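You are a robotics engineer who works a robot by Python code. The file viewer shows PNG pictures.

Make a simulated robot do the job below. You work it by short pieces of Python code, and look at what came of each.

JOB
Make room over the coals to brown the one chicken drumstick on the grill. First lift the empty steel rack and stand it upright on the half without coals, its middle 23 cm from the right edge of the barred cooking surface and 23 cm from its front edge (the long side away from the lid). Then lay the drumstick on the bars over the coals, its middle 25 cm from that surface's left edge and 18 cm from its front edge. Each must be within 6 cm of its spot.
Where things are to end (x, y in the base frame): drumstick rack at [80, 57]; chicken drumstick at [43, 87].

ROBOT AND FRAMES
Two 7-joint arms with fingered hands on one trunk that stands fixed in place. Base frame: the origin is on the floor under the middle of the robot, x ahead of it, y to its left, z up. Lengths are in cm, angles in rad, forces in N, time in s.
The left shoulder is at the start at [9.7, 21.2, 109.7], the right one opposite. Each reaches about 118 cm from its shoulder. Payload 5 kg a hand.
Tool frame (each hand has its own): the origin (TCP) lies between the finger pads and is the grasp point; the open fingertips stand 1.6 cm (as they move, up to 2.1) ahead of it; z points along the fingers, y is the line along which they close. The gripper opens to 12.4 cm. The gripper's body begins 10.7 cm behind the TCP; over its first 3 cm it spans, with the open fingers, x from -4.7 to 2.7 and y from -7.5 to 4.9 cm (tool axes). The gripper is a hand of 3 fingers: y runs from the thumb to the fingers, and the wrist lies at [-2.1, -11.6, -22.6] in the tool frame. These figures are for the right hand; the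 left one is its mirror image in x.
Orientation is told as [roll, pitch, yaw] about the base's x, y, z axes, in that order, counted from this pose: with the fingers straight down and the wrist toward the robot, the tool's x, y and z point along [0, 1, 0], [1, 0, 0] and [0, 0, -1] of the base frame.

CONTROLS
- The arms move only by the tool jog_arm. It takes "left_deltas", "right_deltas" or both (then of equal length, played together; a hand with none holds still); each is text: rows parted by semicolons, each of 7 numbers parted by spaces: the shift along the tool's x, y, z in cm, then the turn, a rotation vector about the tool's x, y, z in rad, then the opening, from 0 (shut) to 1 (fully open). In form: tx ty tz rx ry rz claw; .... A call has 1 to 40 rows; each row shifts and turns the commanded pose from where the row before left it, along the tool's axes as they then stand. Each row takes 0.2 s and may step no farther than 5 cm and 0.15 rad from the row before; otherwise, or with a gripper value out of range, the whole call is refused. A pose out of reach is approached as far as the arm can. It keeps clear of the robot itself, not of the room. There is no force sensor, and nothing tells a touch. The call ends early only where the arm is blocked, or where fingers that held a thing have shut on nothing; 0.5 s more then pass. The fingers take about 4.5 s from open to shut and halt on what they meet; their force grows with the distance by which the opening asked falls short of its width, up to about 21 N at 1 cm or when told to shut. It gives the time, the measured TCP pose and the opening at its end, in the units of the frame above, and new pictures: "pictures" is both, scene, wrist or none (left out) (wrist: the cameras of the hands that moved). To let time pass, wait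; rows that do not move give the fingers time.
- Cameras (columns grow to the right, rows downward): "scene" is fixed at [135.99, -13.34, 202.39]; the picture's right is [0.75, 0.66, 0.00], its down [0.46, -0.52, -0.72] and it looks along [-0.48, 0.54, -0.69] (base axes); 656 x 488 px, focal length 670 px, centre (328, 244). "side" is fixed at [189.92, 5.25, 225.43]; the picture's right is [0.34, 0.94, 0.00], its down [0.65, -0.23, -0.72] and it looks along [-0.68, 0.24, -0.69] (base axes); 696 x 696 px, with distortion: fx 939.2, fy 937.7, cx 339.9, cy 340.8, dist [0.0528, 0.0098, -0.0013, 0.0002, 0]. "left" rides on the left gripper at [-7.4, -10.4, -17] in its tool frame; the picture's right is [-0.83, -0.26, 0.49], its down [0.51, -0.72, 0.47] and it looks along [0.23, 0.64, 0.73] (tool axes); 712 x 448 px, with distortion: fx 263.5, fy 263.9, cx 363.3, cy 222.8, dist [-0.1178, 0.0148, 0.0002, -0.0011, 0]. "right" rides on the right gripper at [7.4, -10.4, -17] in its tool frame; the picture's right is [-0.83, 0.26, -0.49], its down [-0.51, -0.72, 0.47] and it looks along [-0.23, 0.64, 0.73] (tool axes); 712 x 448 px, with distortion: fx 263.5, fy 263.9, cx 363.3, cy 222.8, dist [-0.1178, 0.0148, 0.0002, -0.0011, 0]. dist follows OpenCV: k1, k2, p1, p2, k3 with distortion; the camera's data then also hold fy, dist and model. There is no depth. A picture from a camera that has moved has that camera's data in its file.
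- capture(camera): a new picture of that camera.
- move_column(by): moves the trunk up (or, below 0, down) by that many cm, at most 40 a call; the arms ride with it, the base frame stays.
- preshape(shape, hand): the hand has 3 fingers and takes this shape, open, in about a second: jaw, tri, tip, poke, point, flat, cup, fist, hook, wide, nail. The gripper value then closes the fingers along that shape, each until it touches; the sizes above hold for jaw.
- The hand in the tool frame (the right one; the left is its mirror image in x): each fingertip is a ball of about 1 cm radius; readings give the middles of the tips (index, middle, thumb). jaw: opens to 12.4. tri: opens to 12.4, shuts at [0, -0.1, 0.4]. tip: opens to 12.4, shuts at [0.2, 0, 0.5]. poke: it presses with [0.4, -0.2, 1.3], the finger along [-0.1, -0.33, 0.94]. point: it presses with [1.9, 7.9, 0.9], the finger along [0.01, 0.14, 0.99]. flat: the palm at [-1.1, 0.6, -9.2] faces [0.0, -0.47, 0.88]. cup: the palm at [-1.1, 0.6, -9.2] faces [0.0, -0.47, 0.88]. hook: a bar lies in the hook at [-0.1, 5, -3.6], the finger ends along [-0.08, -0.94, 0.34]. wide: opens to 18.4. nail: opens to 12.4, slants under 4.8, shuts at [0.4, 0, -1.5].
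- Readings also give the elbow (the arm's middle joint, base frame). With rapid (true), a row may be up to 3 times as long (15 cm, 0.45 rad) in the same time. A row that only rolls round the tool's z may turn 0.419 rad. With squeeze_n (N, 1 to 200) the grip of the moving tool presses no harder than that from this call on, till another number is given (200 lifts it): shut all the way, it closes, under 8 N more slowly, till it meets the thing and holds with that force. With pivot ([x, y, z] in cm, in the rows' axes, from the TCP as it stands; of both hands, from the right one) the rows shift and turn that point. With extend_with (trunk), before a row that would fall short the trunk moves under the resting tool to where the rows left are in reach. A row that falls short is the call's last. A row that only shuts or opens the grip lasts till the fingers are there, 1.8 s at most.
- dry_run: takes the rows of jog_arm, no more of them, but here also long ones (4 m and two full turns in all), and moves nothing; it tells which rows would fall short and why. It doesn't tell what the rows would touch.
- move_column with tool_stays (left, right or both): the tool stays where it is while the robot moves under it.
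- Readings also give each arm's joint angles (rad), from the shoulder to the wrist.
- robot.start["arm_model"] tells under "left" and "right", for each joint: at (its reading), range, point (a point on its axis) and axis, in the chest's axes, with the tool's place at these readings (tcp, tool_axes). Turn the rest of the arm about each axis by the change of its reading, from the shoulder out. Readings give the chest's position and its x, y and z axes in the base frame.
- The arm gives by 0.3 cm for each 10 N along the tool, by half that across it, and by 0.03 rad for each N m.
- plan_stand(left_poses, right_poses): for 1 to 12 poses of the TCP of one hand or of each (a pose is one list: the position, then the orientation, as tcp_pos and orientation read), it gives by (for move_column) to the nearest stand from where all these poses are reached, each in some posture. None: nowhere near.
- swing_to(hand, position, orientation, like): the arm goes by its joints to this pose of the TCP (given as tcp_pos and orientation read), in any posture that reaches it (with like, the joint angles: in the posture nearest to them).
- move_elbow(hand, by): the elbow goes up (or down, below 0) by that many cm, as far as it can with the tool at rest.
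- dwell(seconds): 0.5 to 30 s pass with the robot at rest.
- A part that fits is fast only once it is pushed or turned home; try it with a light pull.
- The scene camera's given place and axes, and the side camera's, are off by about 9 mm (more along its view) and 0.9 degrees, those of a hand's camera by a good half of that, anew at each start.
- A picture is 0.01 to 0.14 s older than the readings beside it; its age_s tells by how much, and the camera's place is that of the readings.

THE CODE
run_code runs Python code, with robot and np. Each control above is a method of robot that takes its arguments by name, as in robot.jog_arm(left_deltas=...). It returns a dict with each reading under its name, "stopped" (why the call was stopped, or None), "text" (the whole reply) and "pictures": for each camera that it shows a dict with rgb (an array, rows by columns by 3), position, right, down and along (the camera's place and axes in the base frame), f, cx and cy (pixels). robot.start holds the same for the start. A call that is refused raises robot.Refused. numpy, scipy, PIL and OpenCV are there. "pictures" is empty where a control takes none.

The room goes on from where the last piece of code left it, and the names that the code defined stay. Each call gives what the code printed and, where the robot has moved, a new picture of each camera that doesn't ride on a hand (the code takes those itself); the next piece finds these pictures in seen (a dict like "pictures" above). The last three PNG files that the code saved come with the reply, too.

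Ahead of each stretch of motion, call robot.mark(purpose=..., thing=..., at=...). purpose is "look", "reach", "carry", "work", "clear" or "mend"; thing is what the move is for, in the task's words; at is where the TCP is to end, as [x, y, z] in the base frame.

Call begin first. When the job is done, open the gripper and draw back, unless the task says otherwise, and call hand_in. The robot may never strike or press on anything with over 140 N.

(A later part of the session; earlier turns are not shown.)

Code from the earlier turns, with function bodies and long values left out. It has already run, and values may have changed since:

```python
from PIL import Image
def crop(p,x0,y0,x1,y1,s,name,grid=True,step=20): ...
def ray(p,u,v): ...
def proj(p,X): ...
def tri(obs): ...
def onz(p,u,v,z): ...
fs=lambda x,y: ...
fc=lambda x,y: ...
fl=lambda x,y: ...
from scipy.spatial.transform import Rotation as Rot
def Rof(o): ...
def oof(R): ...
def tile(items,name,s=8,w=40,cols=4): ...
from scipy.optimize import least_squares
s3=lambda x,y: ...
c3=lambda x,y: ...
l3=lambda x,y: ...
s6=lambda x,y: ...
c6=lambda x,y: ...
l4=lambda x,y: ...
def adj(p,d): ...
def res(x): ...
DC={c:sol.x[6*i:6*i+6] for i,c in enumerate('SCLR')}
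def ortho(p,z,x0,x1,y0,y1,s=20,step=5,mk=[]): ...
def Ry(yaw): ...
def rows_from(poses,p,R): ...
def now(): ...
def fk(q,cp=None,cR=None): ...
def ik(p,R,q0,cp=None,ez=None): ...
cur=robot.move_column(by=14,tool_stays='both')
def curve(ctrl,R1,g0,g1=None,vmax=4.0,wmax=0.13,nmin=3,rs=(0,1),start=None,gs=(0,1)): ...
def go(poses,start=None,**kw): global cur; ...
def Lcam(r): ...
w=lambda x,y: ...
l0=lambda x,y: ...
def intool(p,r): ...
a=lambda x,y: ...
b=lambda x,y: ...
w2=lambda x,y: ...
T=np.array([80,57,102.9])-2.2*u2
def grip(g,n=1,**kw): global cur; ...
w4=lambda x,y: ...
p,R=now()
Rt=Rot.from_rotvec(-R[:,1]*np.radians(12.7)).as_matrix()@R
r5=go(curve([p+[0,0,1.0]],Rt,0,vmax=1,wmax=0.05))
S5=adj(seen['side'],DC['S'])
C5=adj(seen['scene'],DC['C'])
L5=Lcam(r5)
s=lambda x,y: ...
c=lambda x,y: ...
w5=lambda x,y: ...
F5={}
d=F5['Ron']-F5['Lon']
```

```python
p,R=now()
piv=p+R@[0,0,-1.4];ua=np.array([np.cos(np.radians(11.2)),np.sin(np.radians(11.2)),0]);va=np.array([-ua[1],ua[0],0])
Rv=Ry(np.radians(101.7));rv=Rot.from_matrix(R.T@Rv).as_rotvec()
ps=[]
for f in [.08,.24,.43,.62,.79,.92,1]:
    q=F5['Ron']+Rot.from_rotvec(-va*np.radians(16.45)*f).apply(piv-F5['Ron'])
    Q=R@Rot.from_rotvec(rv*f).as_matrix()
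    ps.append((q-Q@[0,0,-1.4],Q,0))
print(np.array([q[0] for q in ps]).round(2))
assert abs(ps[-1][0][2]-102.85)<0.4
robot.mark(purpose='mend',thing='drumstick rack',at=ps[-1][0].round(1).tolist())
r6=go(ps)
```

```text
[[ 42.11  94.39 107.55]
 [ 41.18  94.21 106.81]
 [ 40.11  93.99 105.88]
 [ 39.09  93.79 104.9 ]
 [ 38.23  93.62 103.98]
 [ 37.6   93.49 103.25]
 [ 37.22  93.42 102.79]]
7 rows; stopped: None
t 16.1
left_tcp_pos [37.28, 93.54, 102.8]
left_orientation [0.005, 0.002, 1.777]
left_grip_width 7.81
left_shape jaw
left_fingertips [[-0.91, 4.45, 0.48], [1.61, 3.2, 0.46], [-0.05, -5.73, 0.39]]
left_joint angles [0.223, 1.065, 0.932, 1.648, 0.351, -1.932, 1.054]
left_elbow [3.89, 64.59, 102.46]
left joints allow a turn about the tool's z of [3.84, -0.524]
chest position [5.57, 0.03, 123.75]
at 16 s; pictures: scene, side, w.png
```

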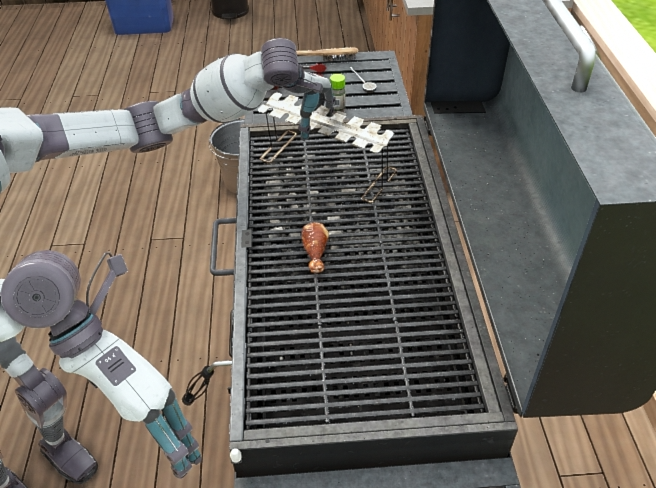

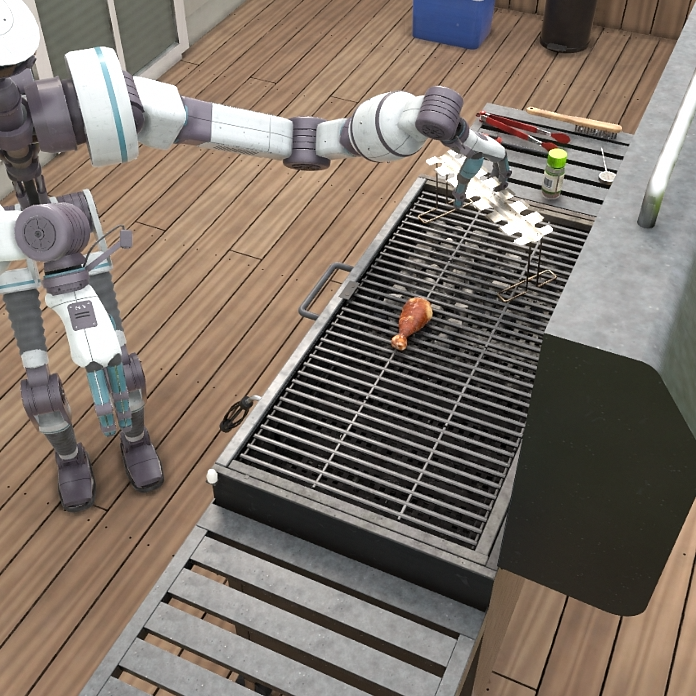

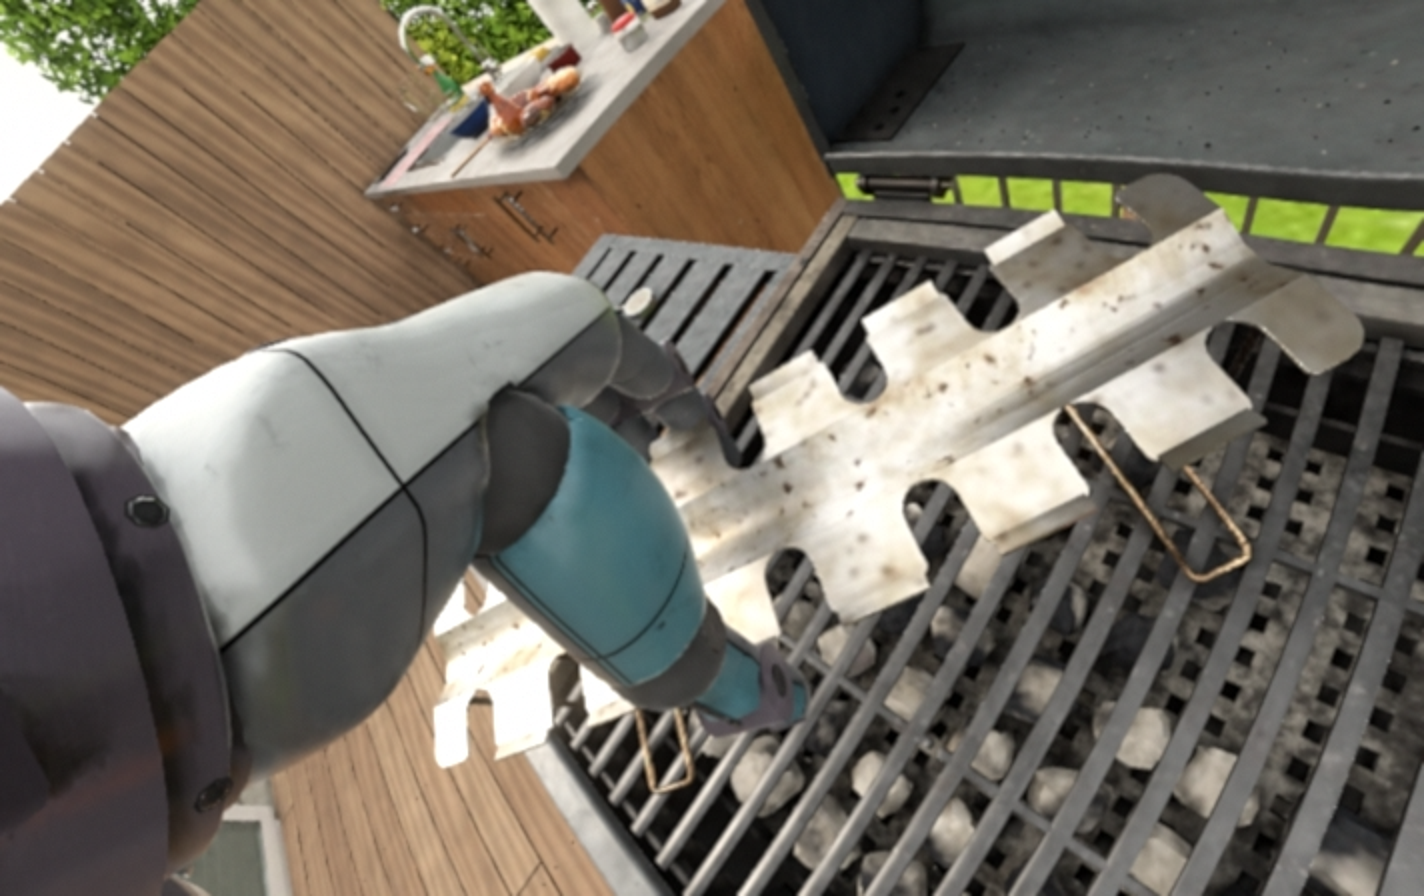

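```python
r7=grip(1)
L7=Lcam(r7)
Image.fromarray(ortho(L7,104.1,18,62,82,106,s=28)).save('a.png')
```

```text
stopped: None
t 18.2
left_tcp_pos [37.37, 93.46, 102.63]
left_orientation [-0.002, -0.001, 1.777]
left_grip_width 11.75
left_shape jaw
left_fingertips [[-0.92, 7.08, 0.41], [1.62, 7.13, 0.44], [-0.01, -7.25, 0.2]]
left_joint angles [0.222, 1.059, 0.934, 1.653, 0.347, -1.927, 1.058]
left_elbow [4.13, 64.32, 102.26]
left joints allow a turn about the tool's z of [3.84, -0.524]
at 18 s; pictures: scene, side, w.png, a.png
```

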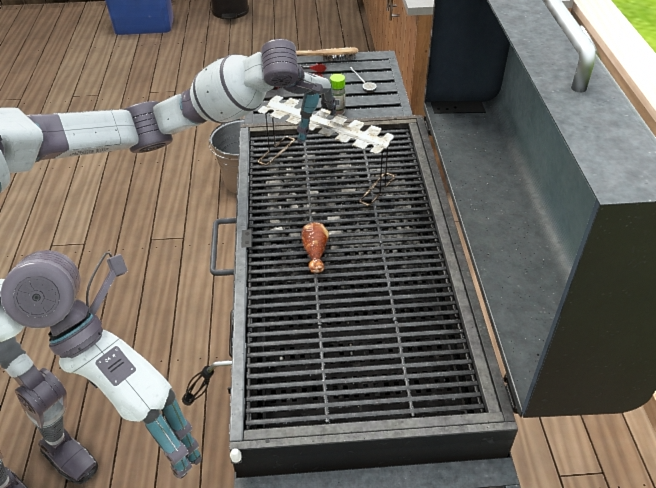

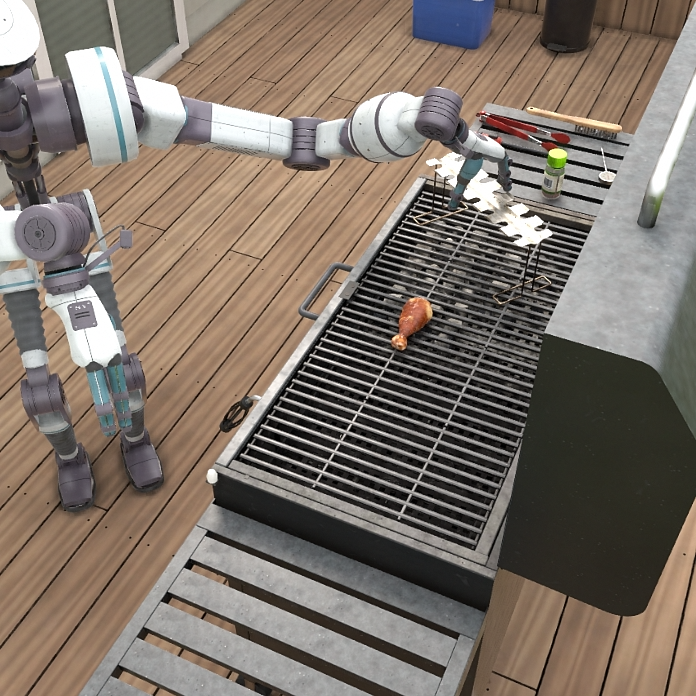

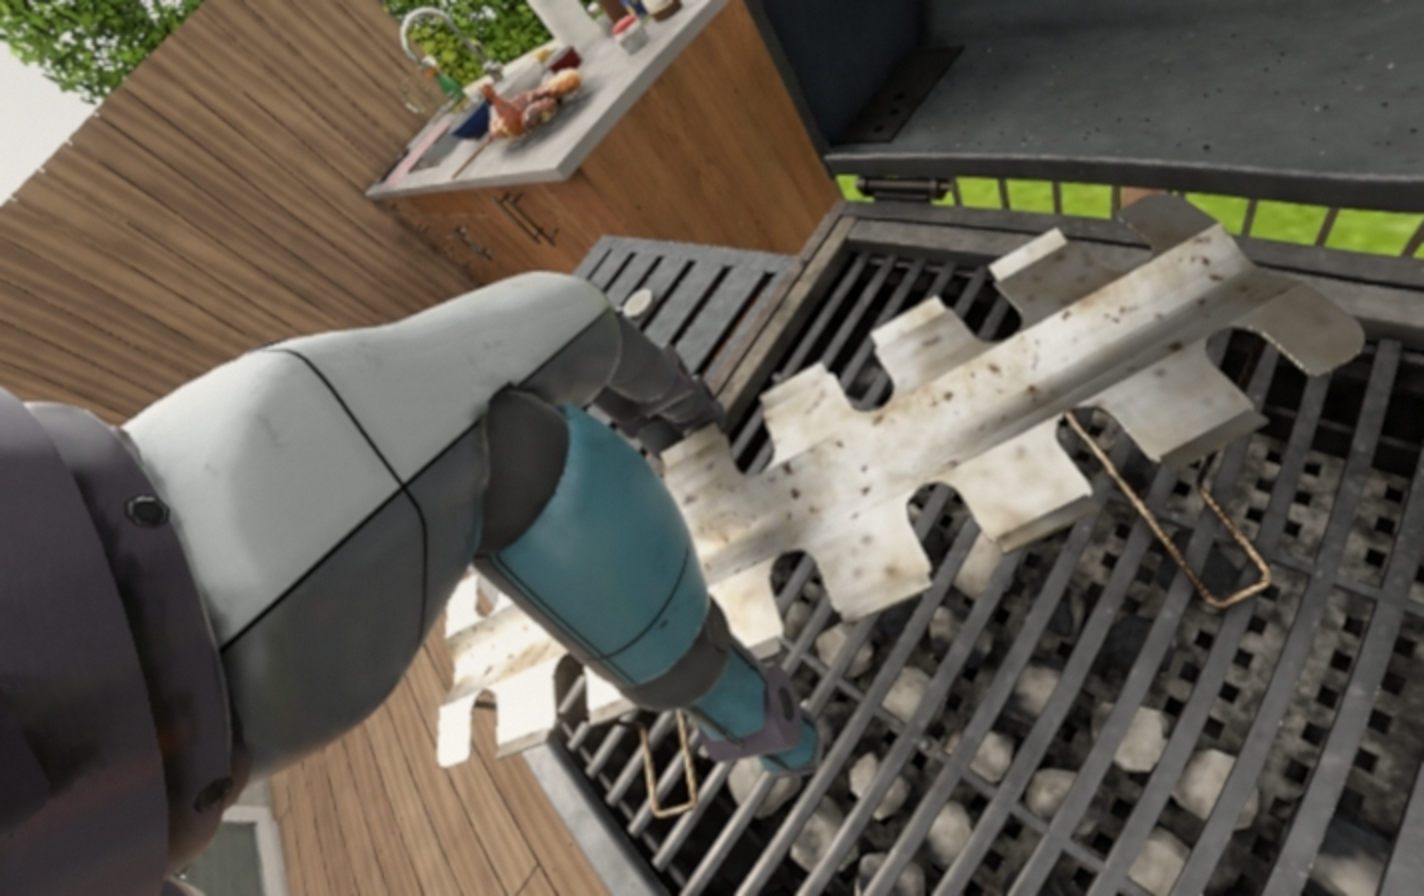

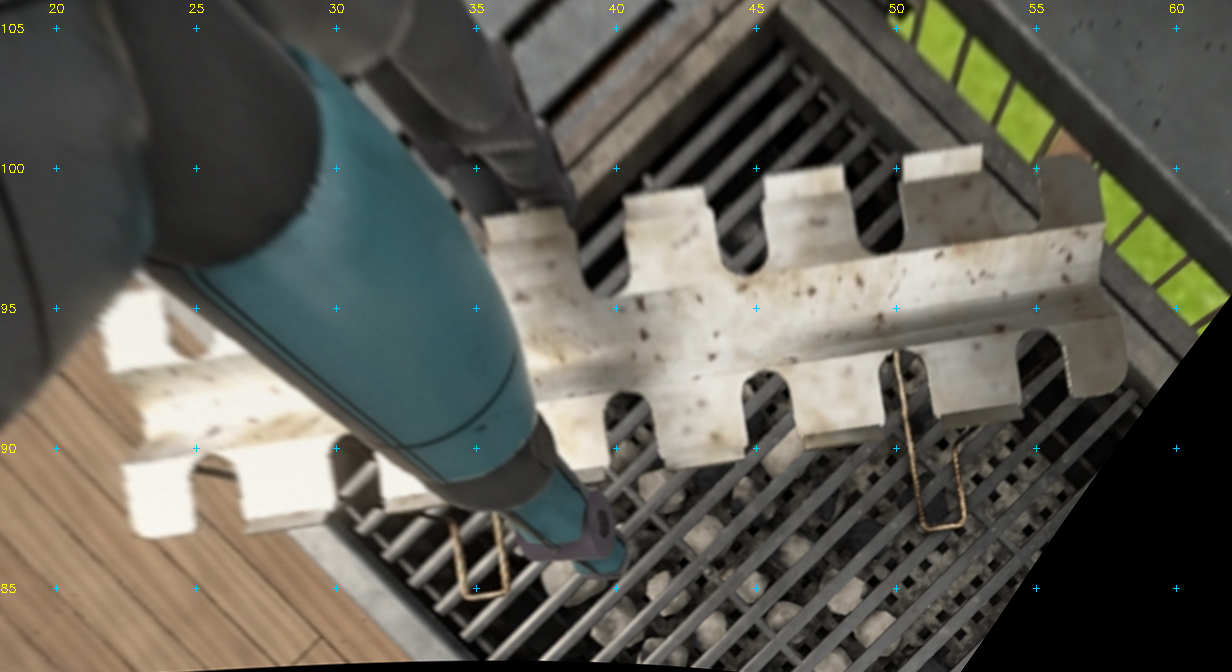

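```python
c1=np.array([39.97,93.92,0]);a1=np.radians(8.7);u1=np.array([np.cos(a1),np.sin(a1),0]);v1=np.array([-u1[1],u1[0],0])
G=c1+0.78*u1+[0,0,103.65];yg=a1+np.pi/2+np.radians(6.7)
a2=np.radians(22);y2=yg+a2-a1;u2=np.array([np.cos(a2),np.sin(a2),0]);T=np.array([80,57,103.65])+0.78*u2
sh=curve([G],Ry(yg),1,vmax=1.4)
lift=curve([G+[0,0,3]],Ry(yg),0,vmax=1.2,start=sh[-1][:2])
carry=curve([G+[0,0,12],G+[3,-3,11],T+[-3,3,11],T+[0,0,12],T+[0,0,3]],Ry(y2),0,start=lift[-1][:2],vmax=3,rs=(.1,.9))
print(robot.dry_run(left_deltas=rows_from(sh+lift+carry,*now()))['text'])
robot.mark(purpose='mend',thing='drumstick rack',at=G.round(1).tolist())
r8=go(sh);L8=Lcam(r8)
p,R=now()
mk=[p+R@[0,-4.9,-.45],p+R@[-.85,4.9,-.45],p+R@[1.55,4.9,-.45]]
Image.fromarray(ortho(L8,104.1,28,54,84,104,s=40,mk=mk)).save('a.png')
```

```text
every row is in reach
left fingertips at the last pose, as now bent (base frame): [[78.1, 63.9, 106.4], [75.9, 62.7, 106.3], [84.1, 51.0, 106.6]]
4 rows; stopped: None
t 22.1
left_tcp_pos [40.73, 94.04, 103.76]
left_orientation [0.006, 0.002, 1.839]
left_grip_width 11.75
left_shape jaw
left_fingertips [[-0.92, 7.08, 0.41], [1.62, 7.13, 0.44], [-0.01, -7.25, 0.2]]
left_joint angles [0.309, 1.14, 0.799, 1.566, 0.37, -1.948, 1.155]
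left_elbow [6.85, 65.7, 105.04]
left joints allow a turn about the tool's z of [2.793, -0.524]
chest position [5.58, 0.03, 123.75]
at 22 s; pictures: scene, side, w.png, a.png
```

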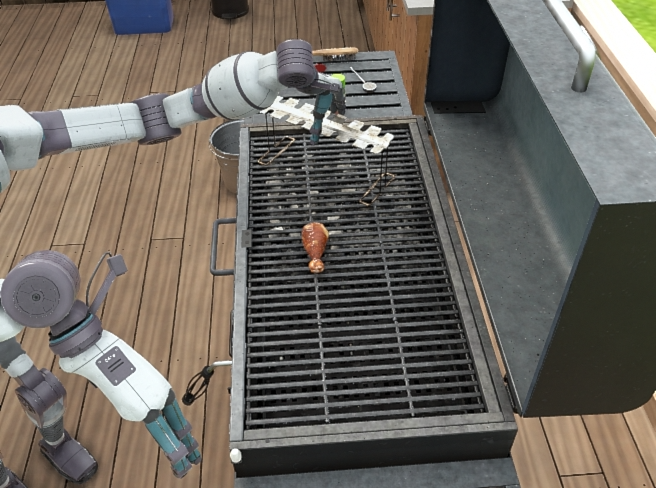

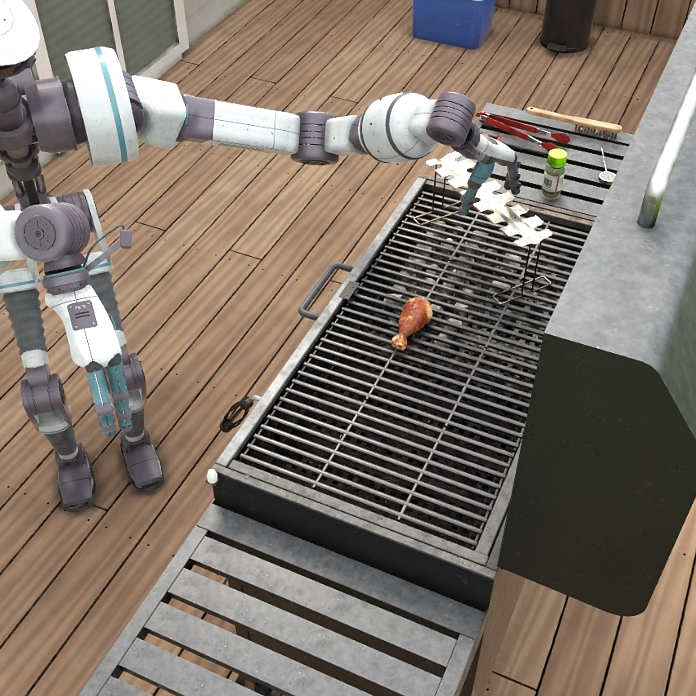

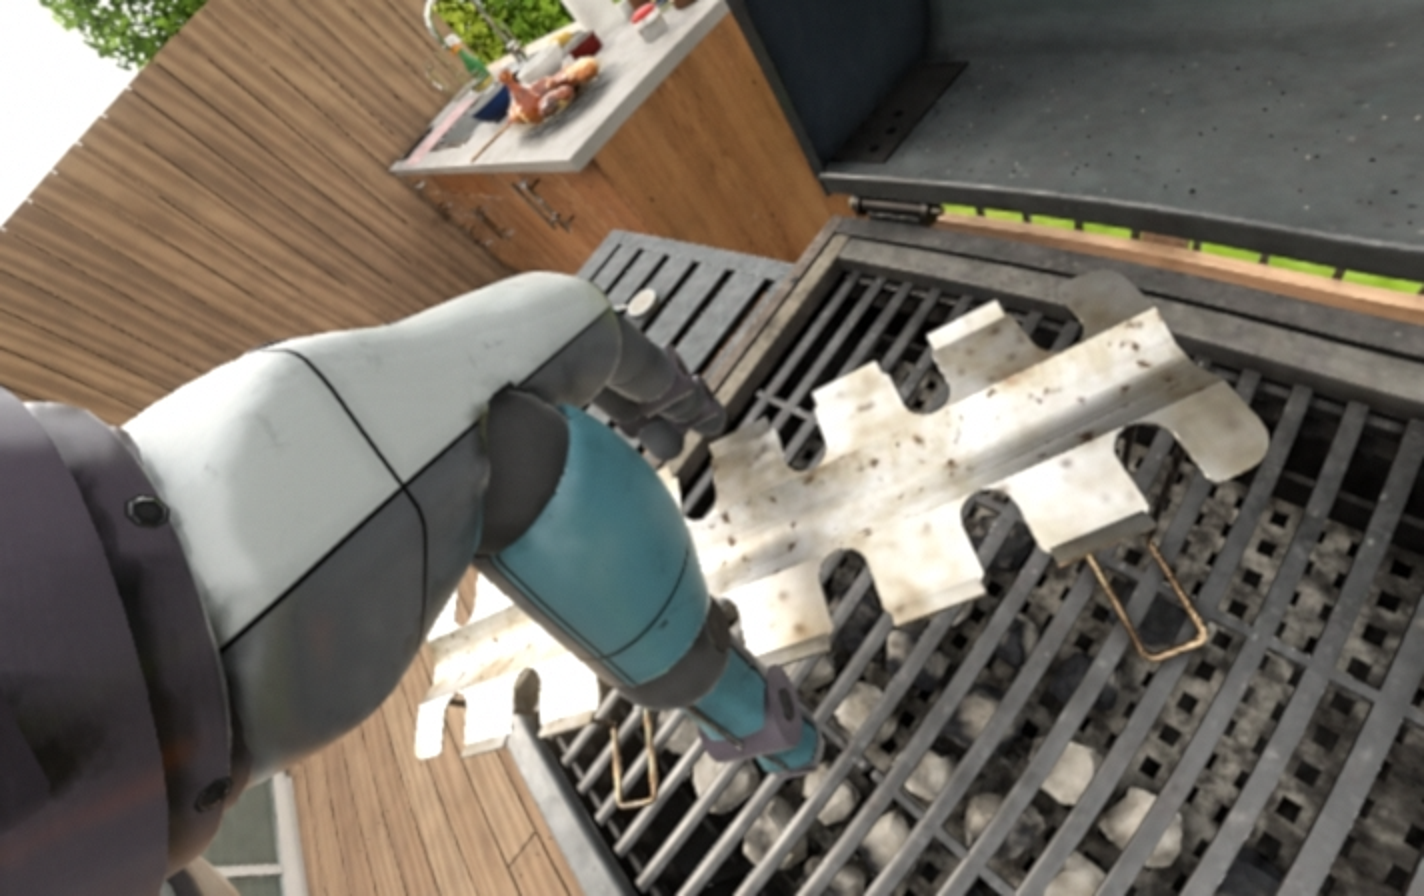

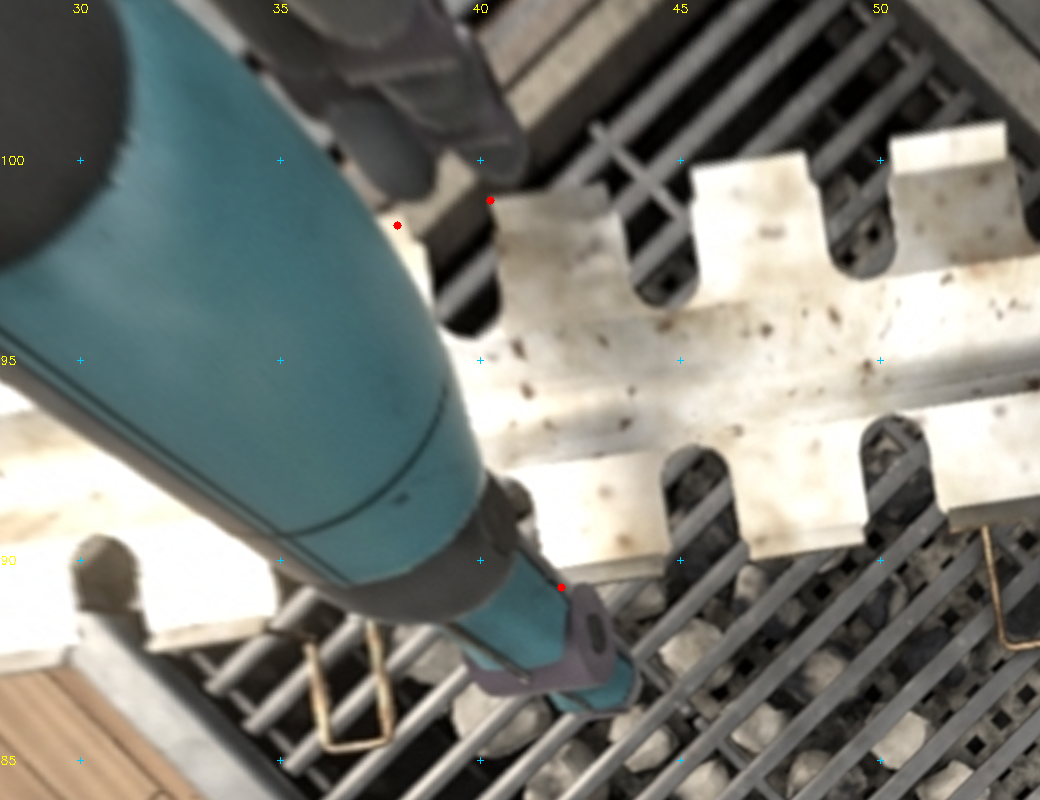

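```python
r9=grip(0)
```

```text
stopped: None
t 26.8
left_tcp_pos [40.67, 93.99, 103.73]
left_orientation [0.005, 0.008, 1.838]
left_grip_width 8.53
left_shape jaw
left_fingertips [[-0.71, 4.03, 0.45], [1.48, 4.64, 0.36], [-0.02, -5.47, 0.5]]
left_joint angles [0.309, 1.136, 0.803, 1.566, 0.372, -1.948, 1.152]
left_elbow [6.74, 65.8, 105.43]
left joints allow a turn about the tool's z of [2.793, -0.524]
at 27 s; pictures: scene, side, w.png
```

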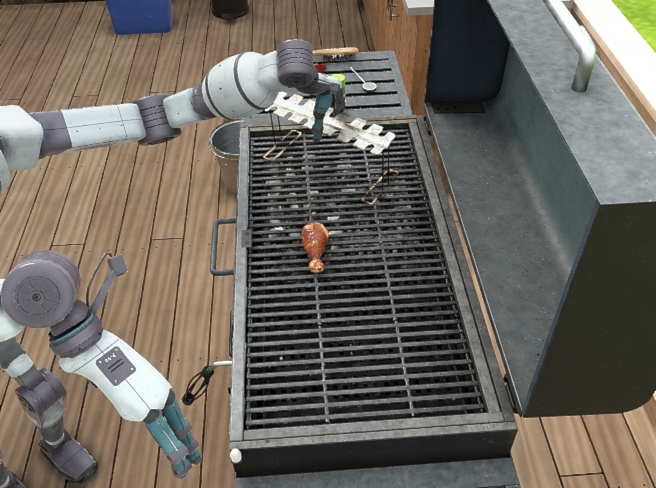

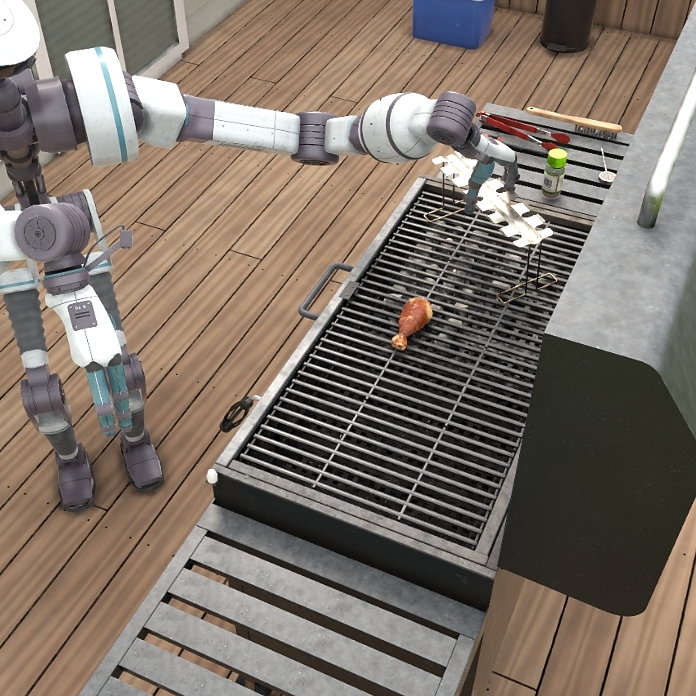

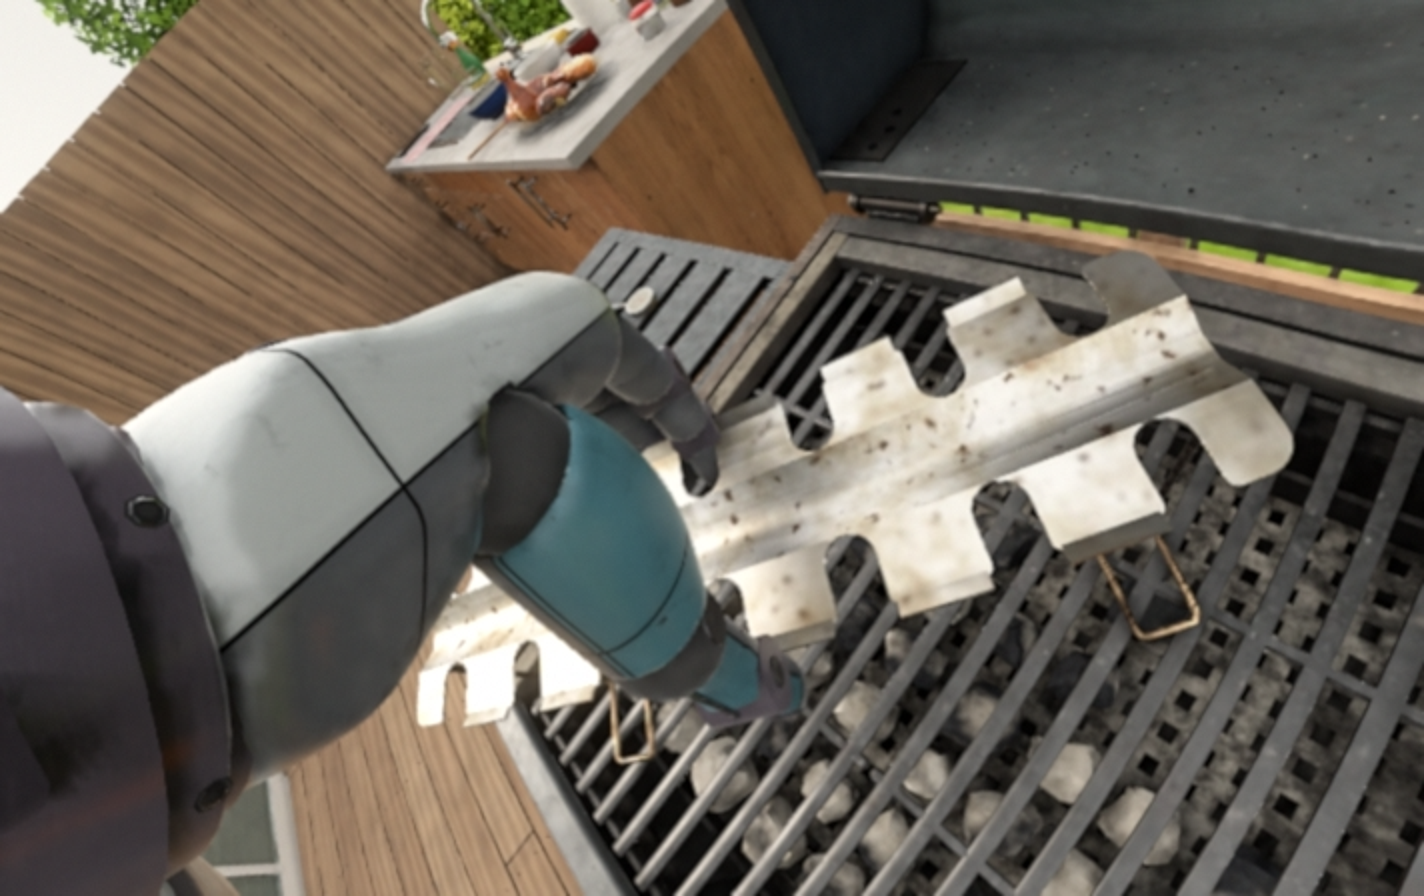

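```python
robot.mark(purpose='carry',thing='drumstick rack',at=T.round(1).tolist())
p,R=now()
r10=go(curve([p+[0,0,4]],R,0,vmax=1.1))
```

```text
5 rows; stopped: None
t 28.3
left_tcp_pos [40.65, 94.01, 107.79]
left_orientation [0.006, 0.005, 1.839]
left_grip_width 1.99
left_shape jaw
left_fingertips [[-0.79, 0.87, 0.35], [1.6, 1.4, 0.32], [-0.2, -2.42, 0.27]]
left_joint angles [0.318, 1.192, 0.817, 1.557, 0.398, -1.986, 1.141]
left_elbow [7.23, 66.67, 107.47]
left joints allow a turn about the tool's z of [3.316, -0.175]
chest position [5.62, 0.03, 124.11]
at 28 s; pictures: scene, side, w.png
```

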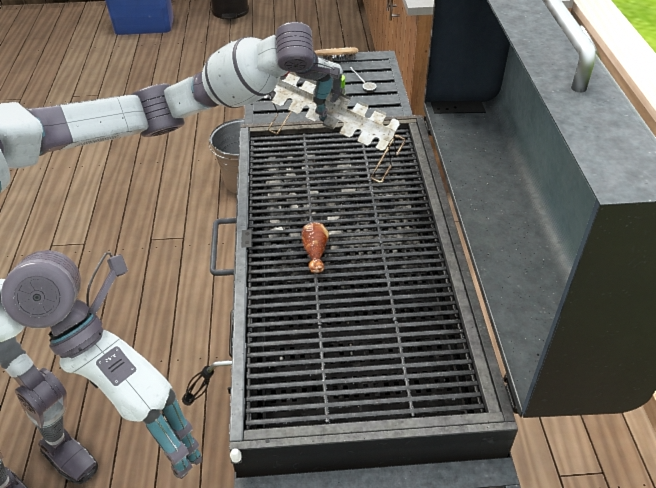

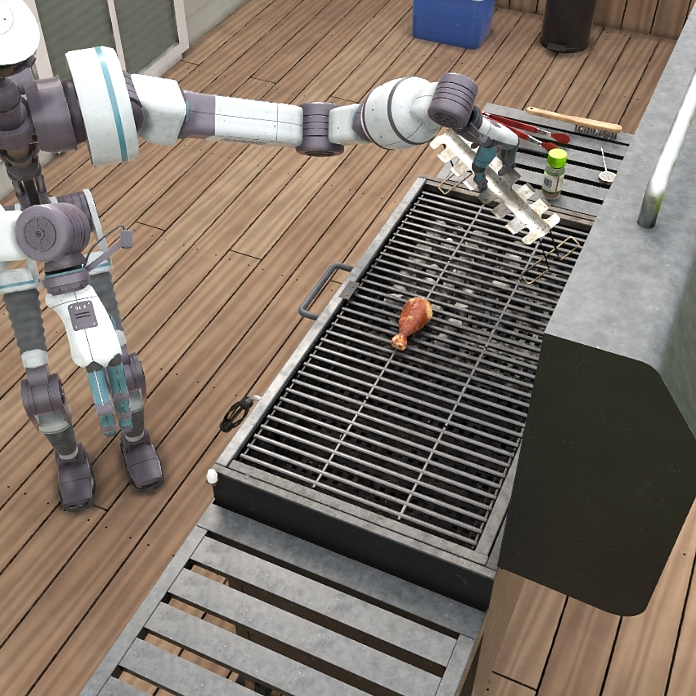

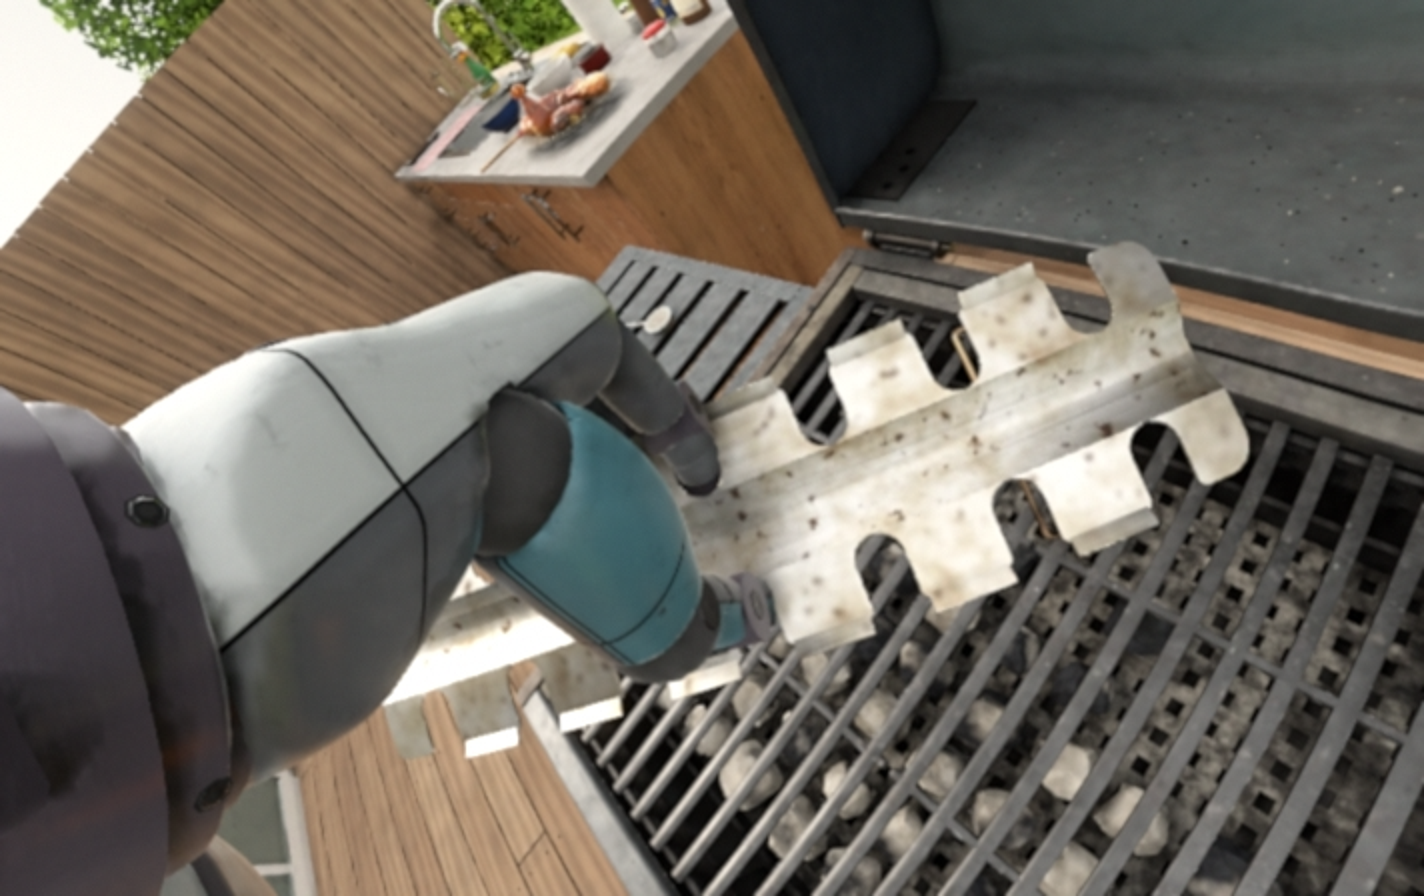

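```python
def snap():
    return adj(robot.capture(camera='side')['pictures']['side'],DC['S']),adj(robot.capture(camera='scene')['pictures']['scene'],DC['C']),Lcam({**cur,'pictures':robot.capture(camera='left')['pictures']})
Sx,Cx,Lx=snap()
crop(Sx,410,110,590,300,6,'a.png');crop(Cx,250,55,430,200,6,'b.png')
Image.fromarray(Lx['rgb']).resize((1424,896),Image.BICUBIC).save('w.png')
```

```text
at 28 s; pictures: a.png, b.png, w.png
```

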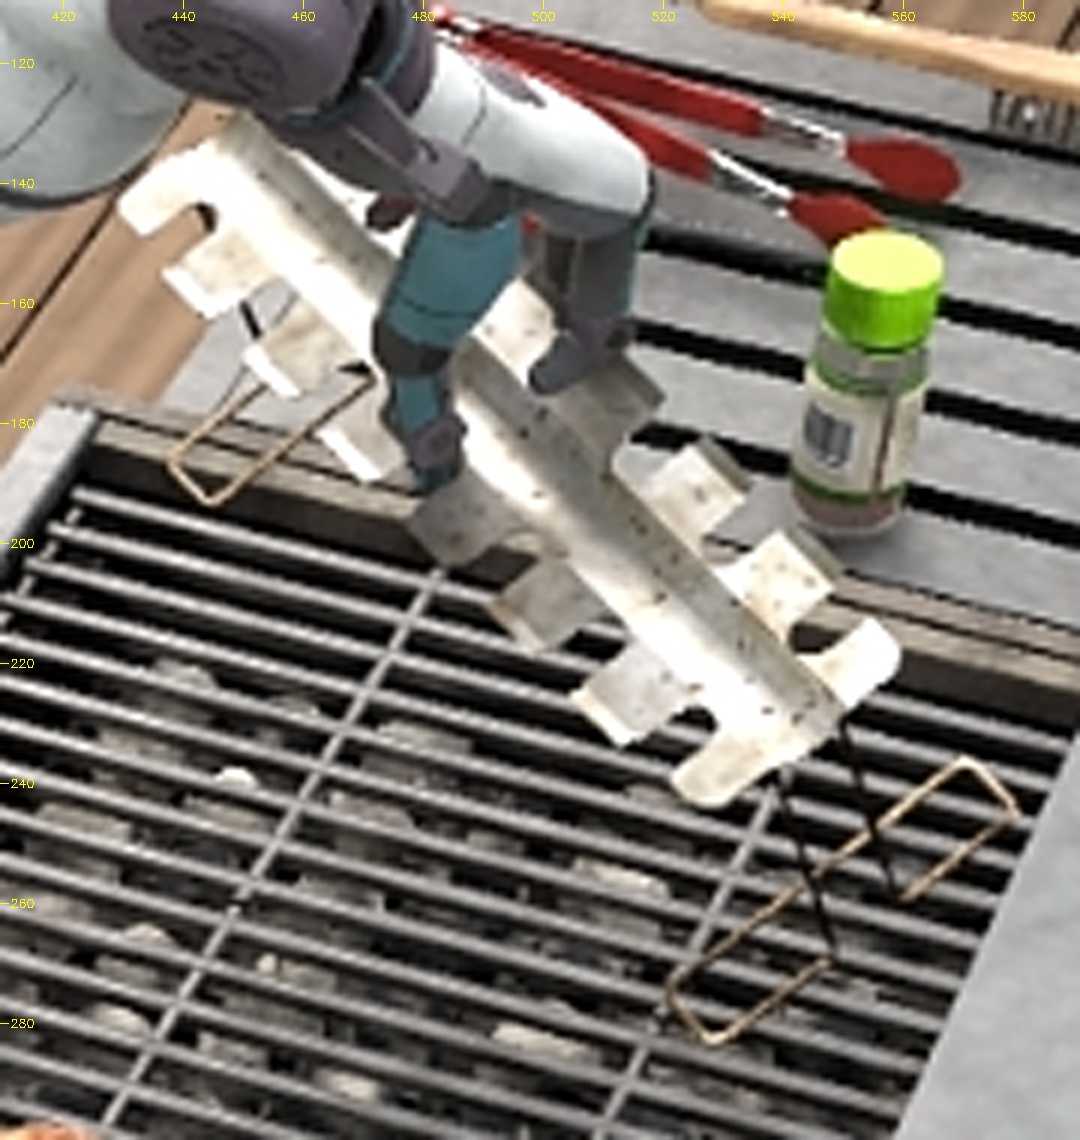

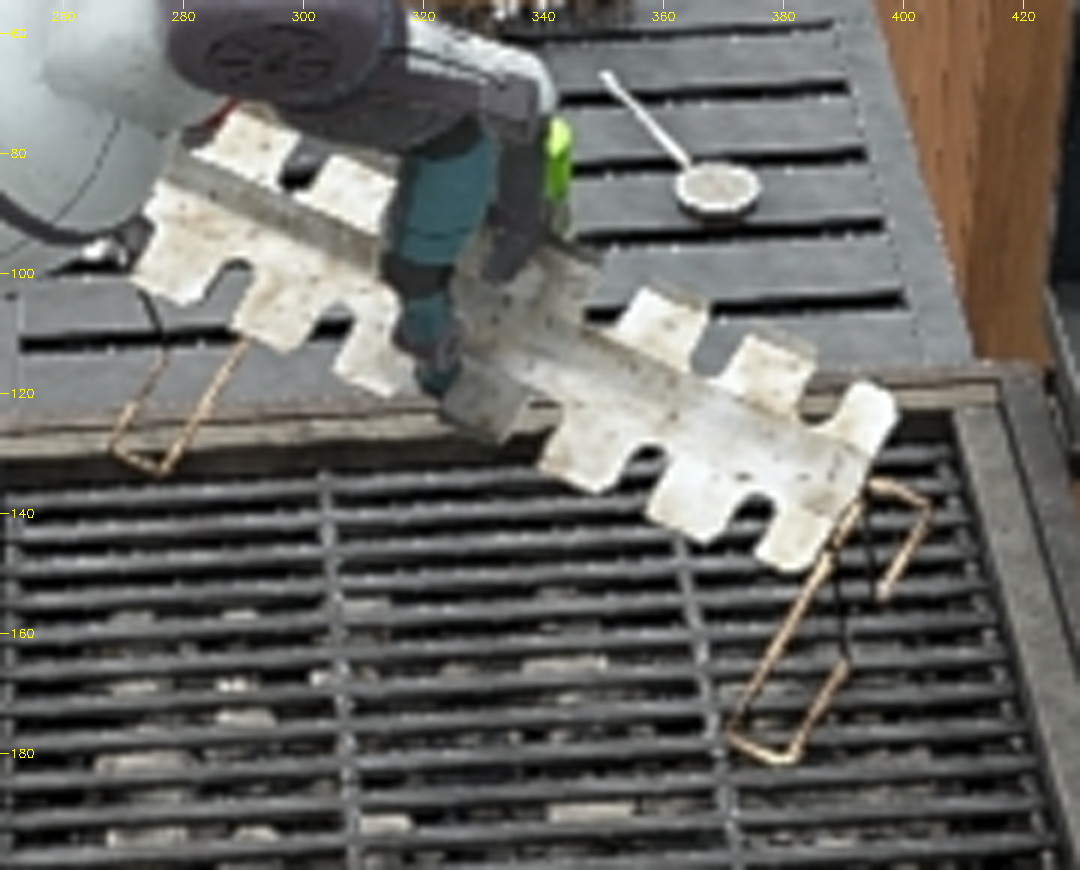

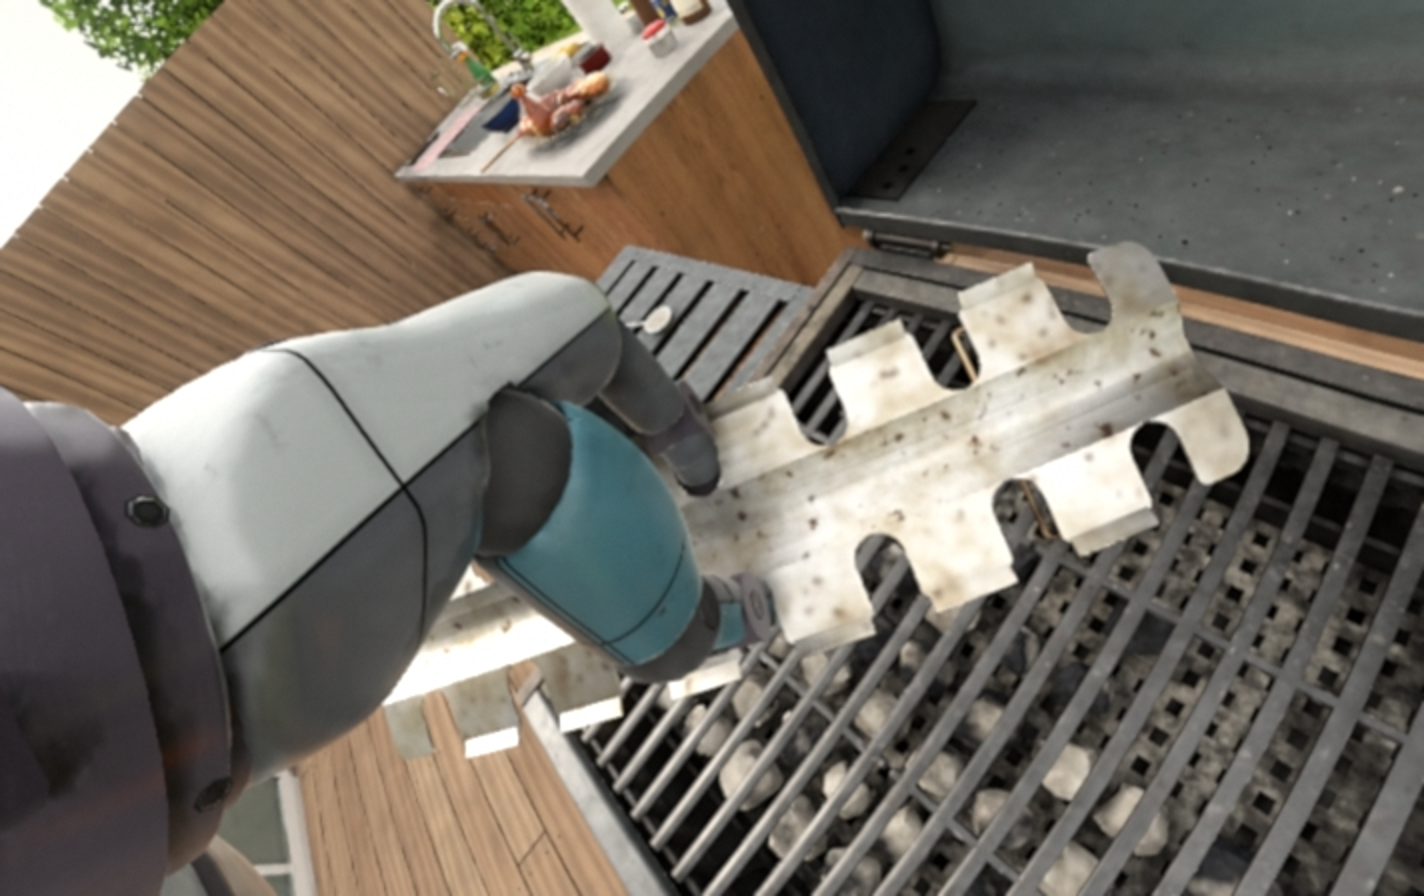

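```python
H=15.15
M={'Rin':[14.85,-6.9,0],'Ron':[17.65,-6.9,0],'Rif':[14.85,6.9,0],'Rof':[17.65,6.9,0],'Lin':[-14.85,-6.9,0],'Lon':[-17.65,-6.9,0],'Lif':[-14.85,6.9,0],'Lof':[-17.65,6.9,0]}
for i,(l,r_) in zip(range(1,7),[(-14.07,-11.27),(-9,-6.2),(-3.93,-1.13),(1.13,3.93),(6.2,9),(11.27,14.07)]):
    for nm,sg in(('n',-1),('f',1)):
        M[f'{nm}{i}L']=[l,sg*4.92,H];M[f'{nm}{i}R']=[r_,sg*4.92,H]
M={k:np.array(v,float) for k,v in M.items()}
def fit(obs,x0):
    def f(x):
        R=Rot.from_euler('xyz',x[3:]).as_matrix()
        return np.concatenate([proj(p,x[:3]+R@M[n])[0]-[u,v] for n,(p,u,v) in obs])
    s=least_squares(f,x0,loss='soft_l1');R=Rot.from_euler('xyz',s.x[3:]).as_matrix()
    print('base',s.x[:3].round(2),'rpy',np.degrees(s.x[3:]).round(1),'plate',(s.x[:3]+R@[0,0,H]).round(2),'res',np.linalg.norm(s.fun.reshape(-1,2),axis=1).round(1))
    print({n:(s.x[:3]+R@M[n]).round(1).tolist() for n in['Ron','Rof','Lon','Lof']})
    return s.x[:3],R
W=lambda Lc:(lambda x,y:(Lc,x/2-.5,y/2-.5))
w8=W(L8)
fit([('f6R',w8(996,299)),('f6L',w8(927,335)),('f5R',w8(875,360)),('f5L',w8(812,394)),('n6R',w8(1154,529)),('n6L',w8(1059,566)),('n5R',w8(984,592)),('n5L',w8(895,626)),('n4R',w8(829,651)),('Rin',w8(1146,660)),('Ron',w8(1207,642)),('Lin',w8(655,800)),('Lon',w8(617,806))],[40,94,89,0,0,.15])
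s=lambda x,y:(Sx,410+x/6-.5,110+y/6-.5);c=lambda x,y:(Cx,250+x/6-.5,55+y/6-.5);wx=W(Lx)
hp={'f6R':(1031,262),'f6L':(958,293),'f5R':(898,318),'f5L':(827,351),'f4R':(771,375),'n6R':(1158,523),'n6L':(1082,556),'n5R':(1018,581),'n5L':(940,612),'n4R':(875,634),'n2R':(621,715),'n2L':(561,732),'n1R':(518,744),'n1L':(467,757)}
rb,rR=fit([(k,wx(*v)) for k,v in hp.items()]+[('Rin',s(668,992)),('Ron',s(712,1044)),('Rof',s(1018,812)),('Rif',s(968,759)),('Lin',s(212,503)),('Lon',s(170,462)),('Rin',c(728,738)),('Ron',c(790,762)),('Rof',c(932,506)),('Rif',c(875,482)),('Lin',c(164,473)),('Lon',c(111,450))],[40,98,94,.3,.1,.15])
p,R=now()
print('plate centre in tool',R.T@(rb+rR@[0,0,H]-p))
for t in cur['left_fingertips']: print('tip in rack',(rR.T@(p+R@t-rb)-[0,0,H]).round(2))
```

```text
base [39.9  93.83 89.01] rpy [-0.3  0.   8.5] plate [ 39.89  93.92 104.16] res [0.9 0.5 0.9 0.4 1.8 0.4 1.3 0.5 1.1 0.9 2.  1.1 1.3]
{'Ron': [58.4, 89.6, 89.0], 'Rof': [56.3, 103.3, 89.0], 'Lon': [23.5, 84.4, 89.1], 'Lof': [21.4, 98.0, 89.0]}
base [ 38.12 100.49  95.87] rpy [28.   7.9 10.7] plate [ 41.26  93.84 109.11] res [0.4 0.4 0.9 0.3 0.6 0.6 0.4 0.5 1.2 0.3 0.2 0.5 0.2 0.2 0.6 0.2 0.8 0.4
 1.  0.6 0.4 0.6 0.4 0.6 0.3 0.4]
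{'Ron': [56.0, 97.7, 90.2], 'Rof': [54.6, 109.8, 96.7], 'Lon': [21.6, 91.2, 95.1], 'Lof': [20.2, 103.3, 101.5]}
plate centre in tool [-0.53250951 -0.3319835  -1.32498107]
tip in rack [ 0.38  0.29 -2.02]
tip in rack [-2.03  0.45 -2.44]
tip in rack [ 0.05 -2.62 -0.41]
at 28 s; pictures: none, as the robot has not moved
```

```python
p,R=now()
pc=rb+rR@[0,0,H];Rrel=rR.T@R;prel=rR.T@(p-pc)
def hand(ps): return [(q+Q@prel,Q@Rrel,g) for q,Q,g in ps]
def mk_carry(ang,rs=(0,.45),top=115,dz=0):
    Rd=Rot.from_euler('z',ang,degrees=True).as_matrix();Dp=np.array([80,57,89+H])
    return curve([[pc[0],pc[1],top],[pc[0]+3,pc[1]-3,top],[77,60,top-1],[80,57,top-1],Dp+[0,0,3.5]],Rd,0,start=(pc,rR),vmax=3,wmax=.08,rs=rs)
for ang in (11,22,32):
  for rs in ((0,.45),(0,.9)):
    ps=mk_carry(ang,rs);hs=hand(ps)
    print(ang,rs,len(ps),robot.dry_run(left_deltas=rows_from(hs,*now()))['text'].split('\n')[0])
hs=hand(mk_carry(22))
q0=np.array(cur['left_joint angles'])
for i in (5,12,20,len(hs)-1):
    for ez in (108,120,132):
        q,e=ik(hs[i][0],hs[i][1],q0,ez=ez);print(i,hs[i][0].round(0),ez,q.round(2),round(e,2))
```

```text
11 (0, 0.45) 25 every row is in reach
11 (0, 0.9) 25 every row is in reach
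22 (0, 0.45) 25 every row is in reach
22 (0, 0.9) 25 every row is in reach
32 (0, 0.45) 25 every row is in reach
32 (0, 0.9) 25 every row is in reach
5 [ 46.  89. 112.] 108 [ 0.78  1.17  0.54  1.5   0.4  -2.19  1.21] 0.0
5 [ 46.  89. 112.] 120 [-0.27  1.44  1.16  1.5   0.94 -1.95  1.54] 0.0
5 [ 46.  89. 112.] 132 [-1.94  1.33  2.49  1.51  1.29 -1.68  1.68] 0.0
12 [ 62.  74. 113.] 108 [ 1.24  1.03  0.12  1.46  0.66 -2.32  1.72] 0.0
12 [ 62.  74. 113.] 120 [ 1.45  1.4  -0.53  1.47  1.24 -1.99  2.  ] 0.0
12 [ 62.  74. 113.] 132 [ 0.14  1.76  0.45  1.47  1.58 -1.69  2.05] 0.0
20 [ 78.  58. 110.] 108 [ 1.52  0.76 -0.21  1.34  0.56 -2.27  1.94] 0.0
20 [ 78.  58. 110.] 120 [ 1.86  1.07 -1.    1.34  1.21 -1.96  2.24] 0.0
20 [ 78.  58. 110.] 132 [ 2.47  1.1  -1.93  1.34  1.59 -1.66  2.29] 0.0
24 [ 80.  56. 106.] 108 [ 1.5   0.8  -0.33  1.33  0.69 -2.18  2.04] 0.0
24 [ 80.  56. 106.] 120 [ 1.88  1.06 -1.11  1.33  1.24 -1.88  2.28] 0.0
24 [ 80.  56. 106.] 132 [ 2.46  1.06 -2.01  1.33  1.62 -1.58  2.32] 0.0
at 28 s; pictures: scene, side
```

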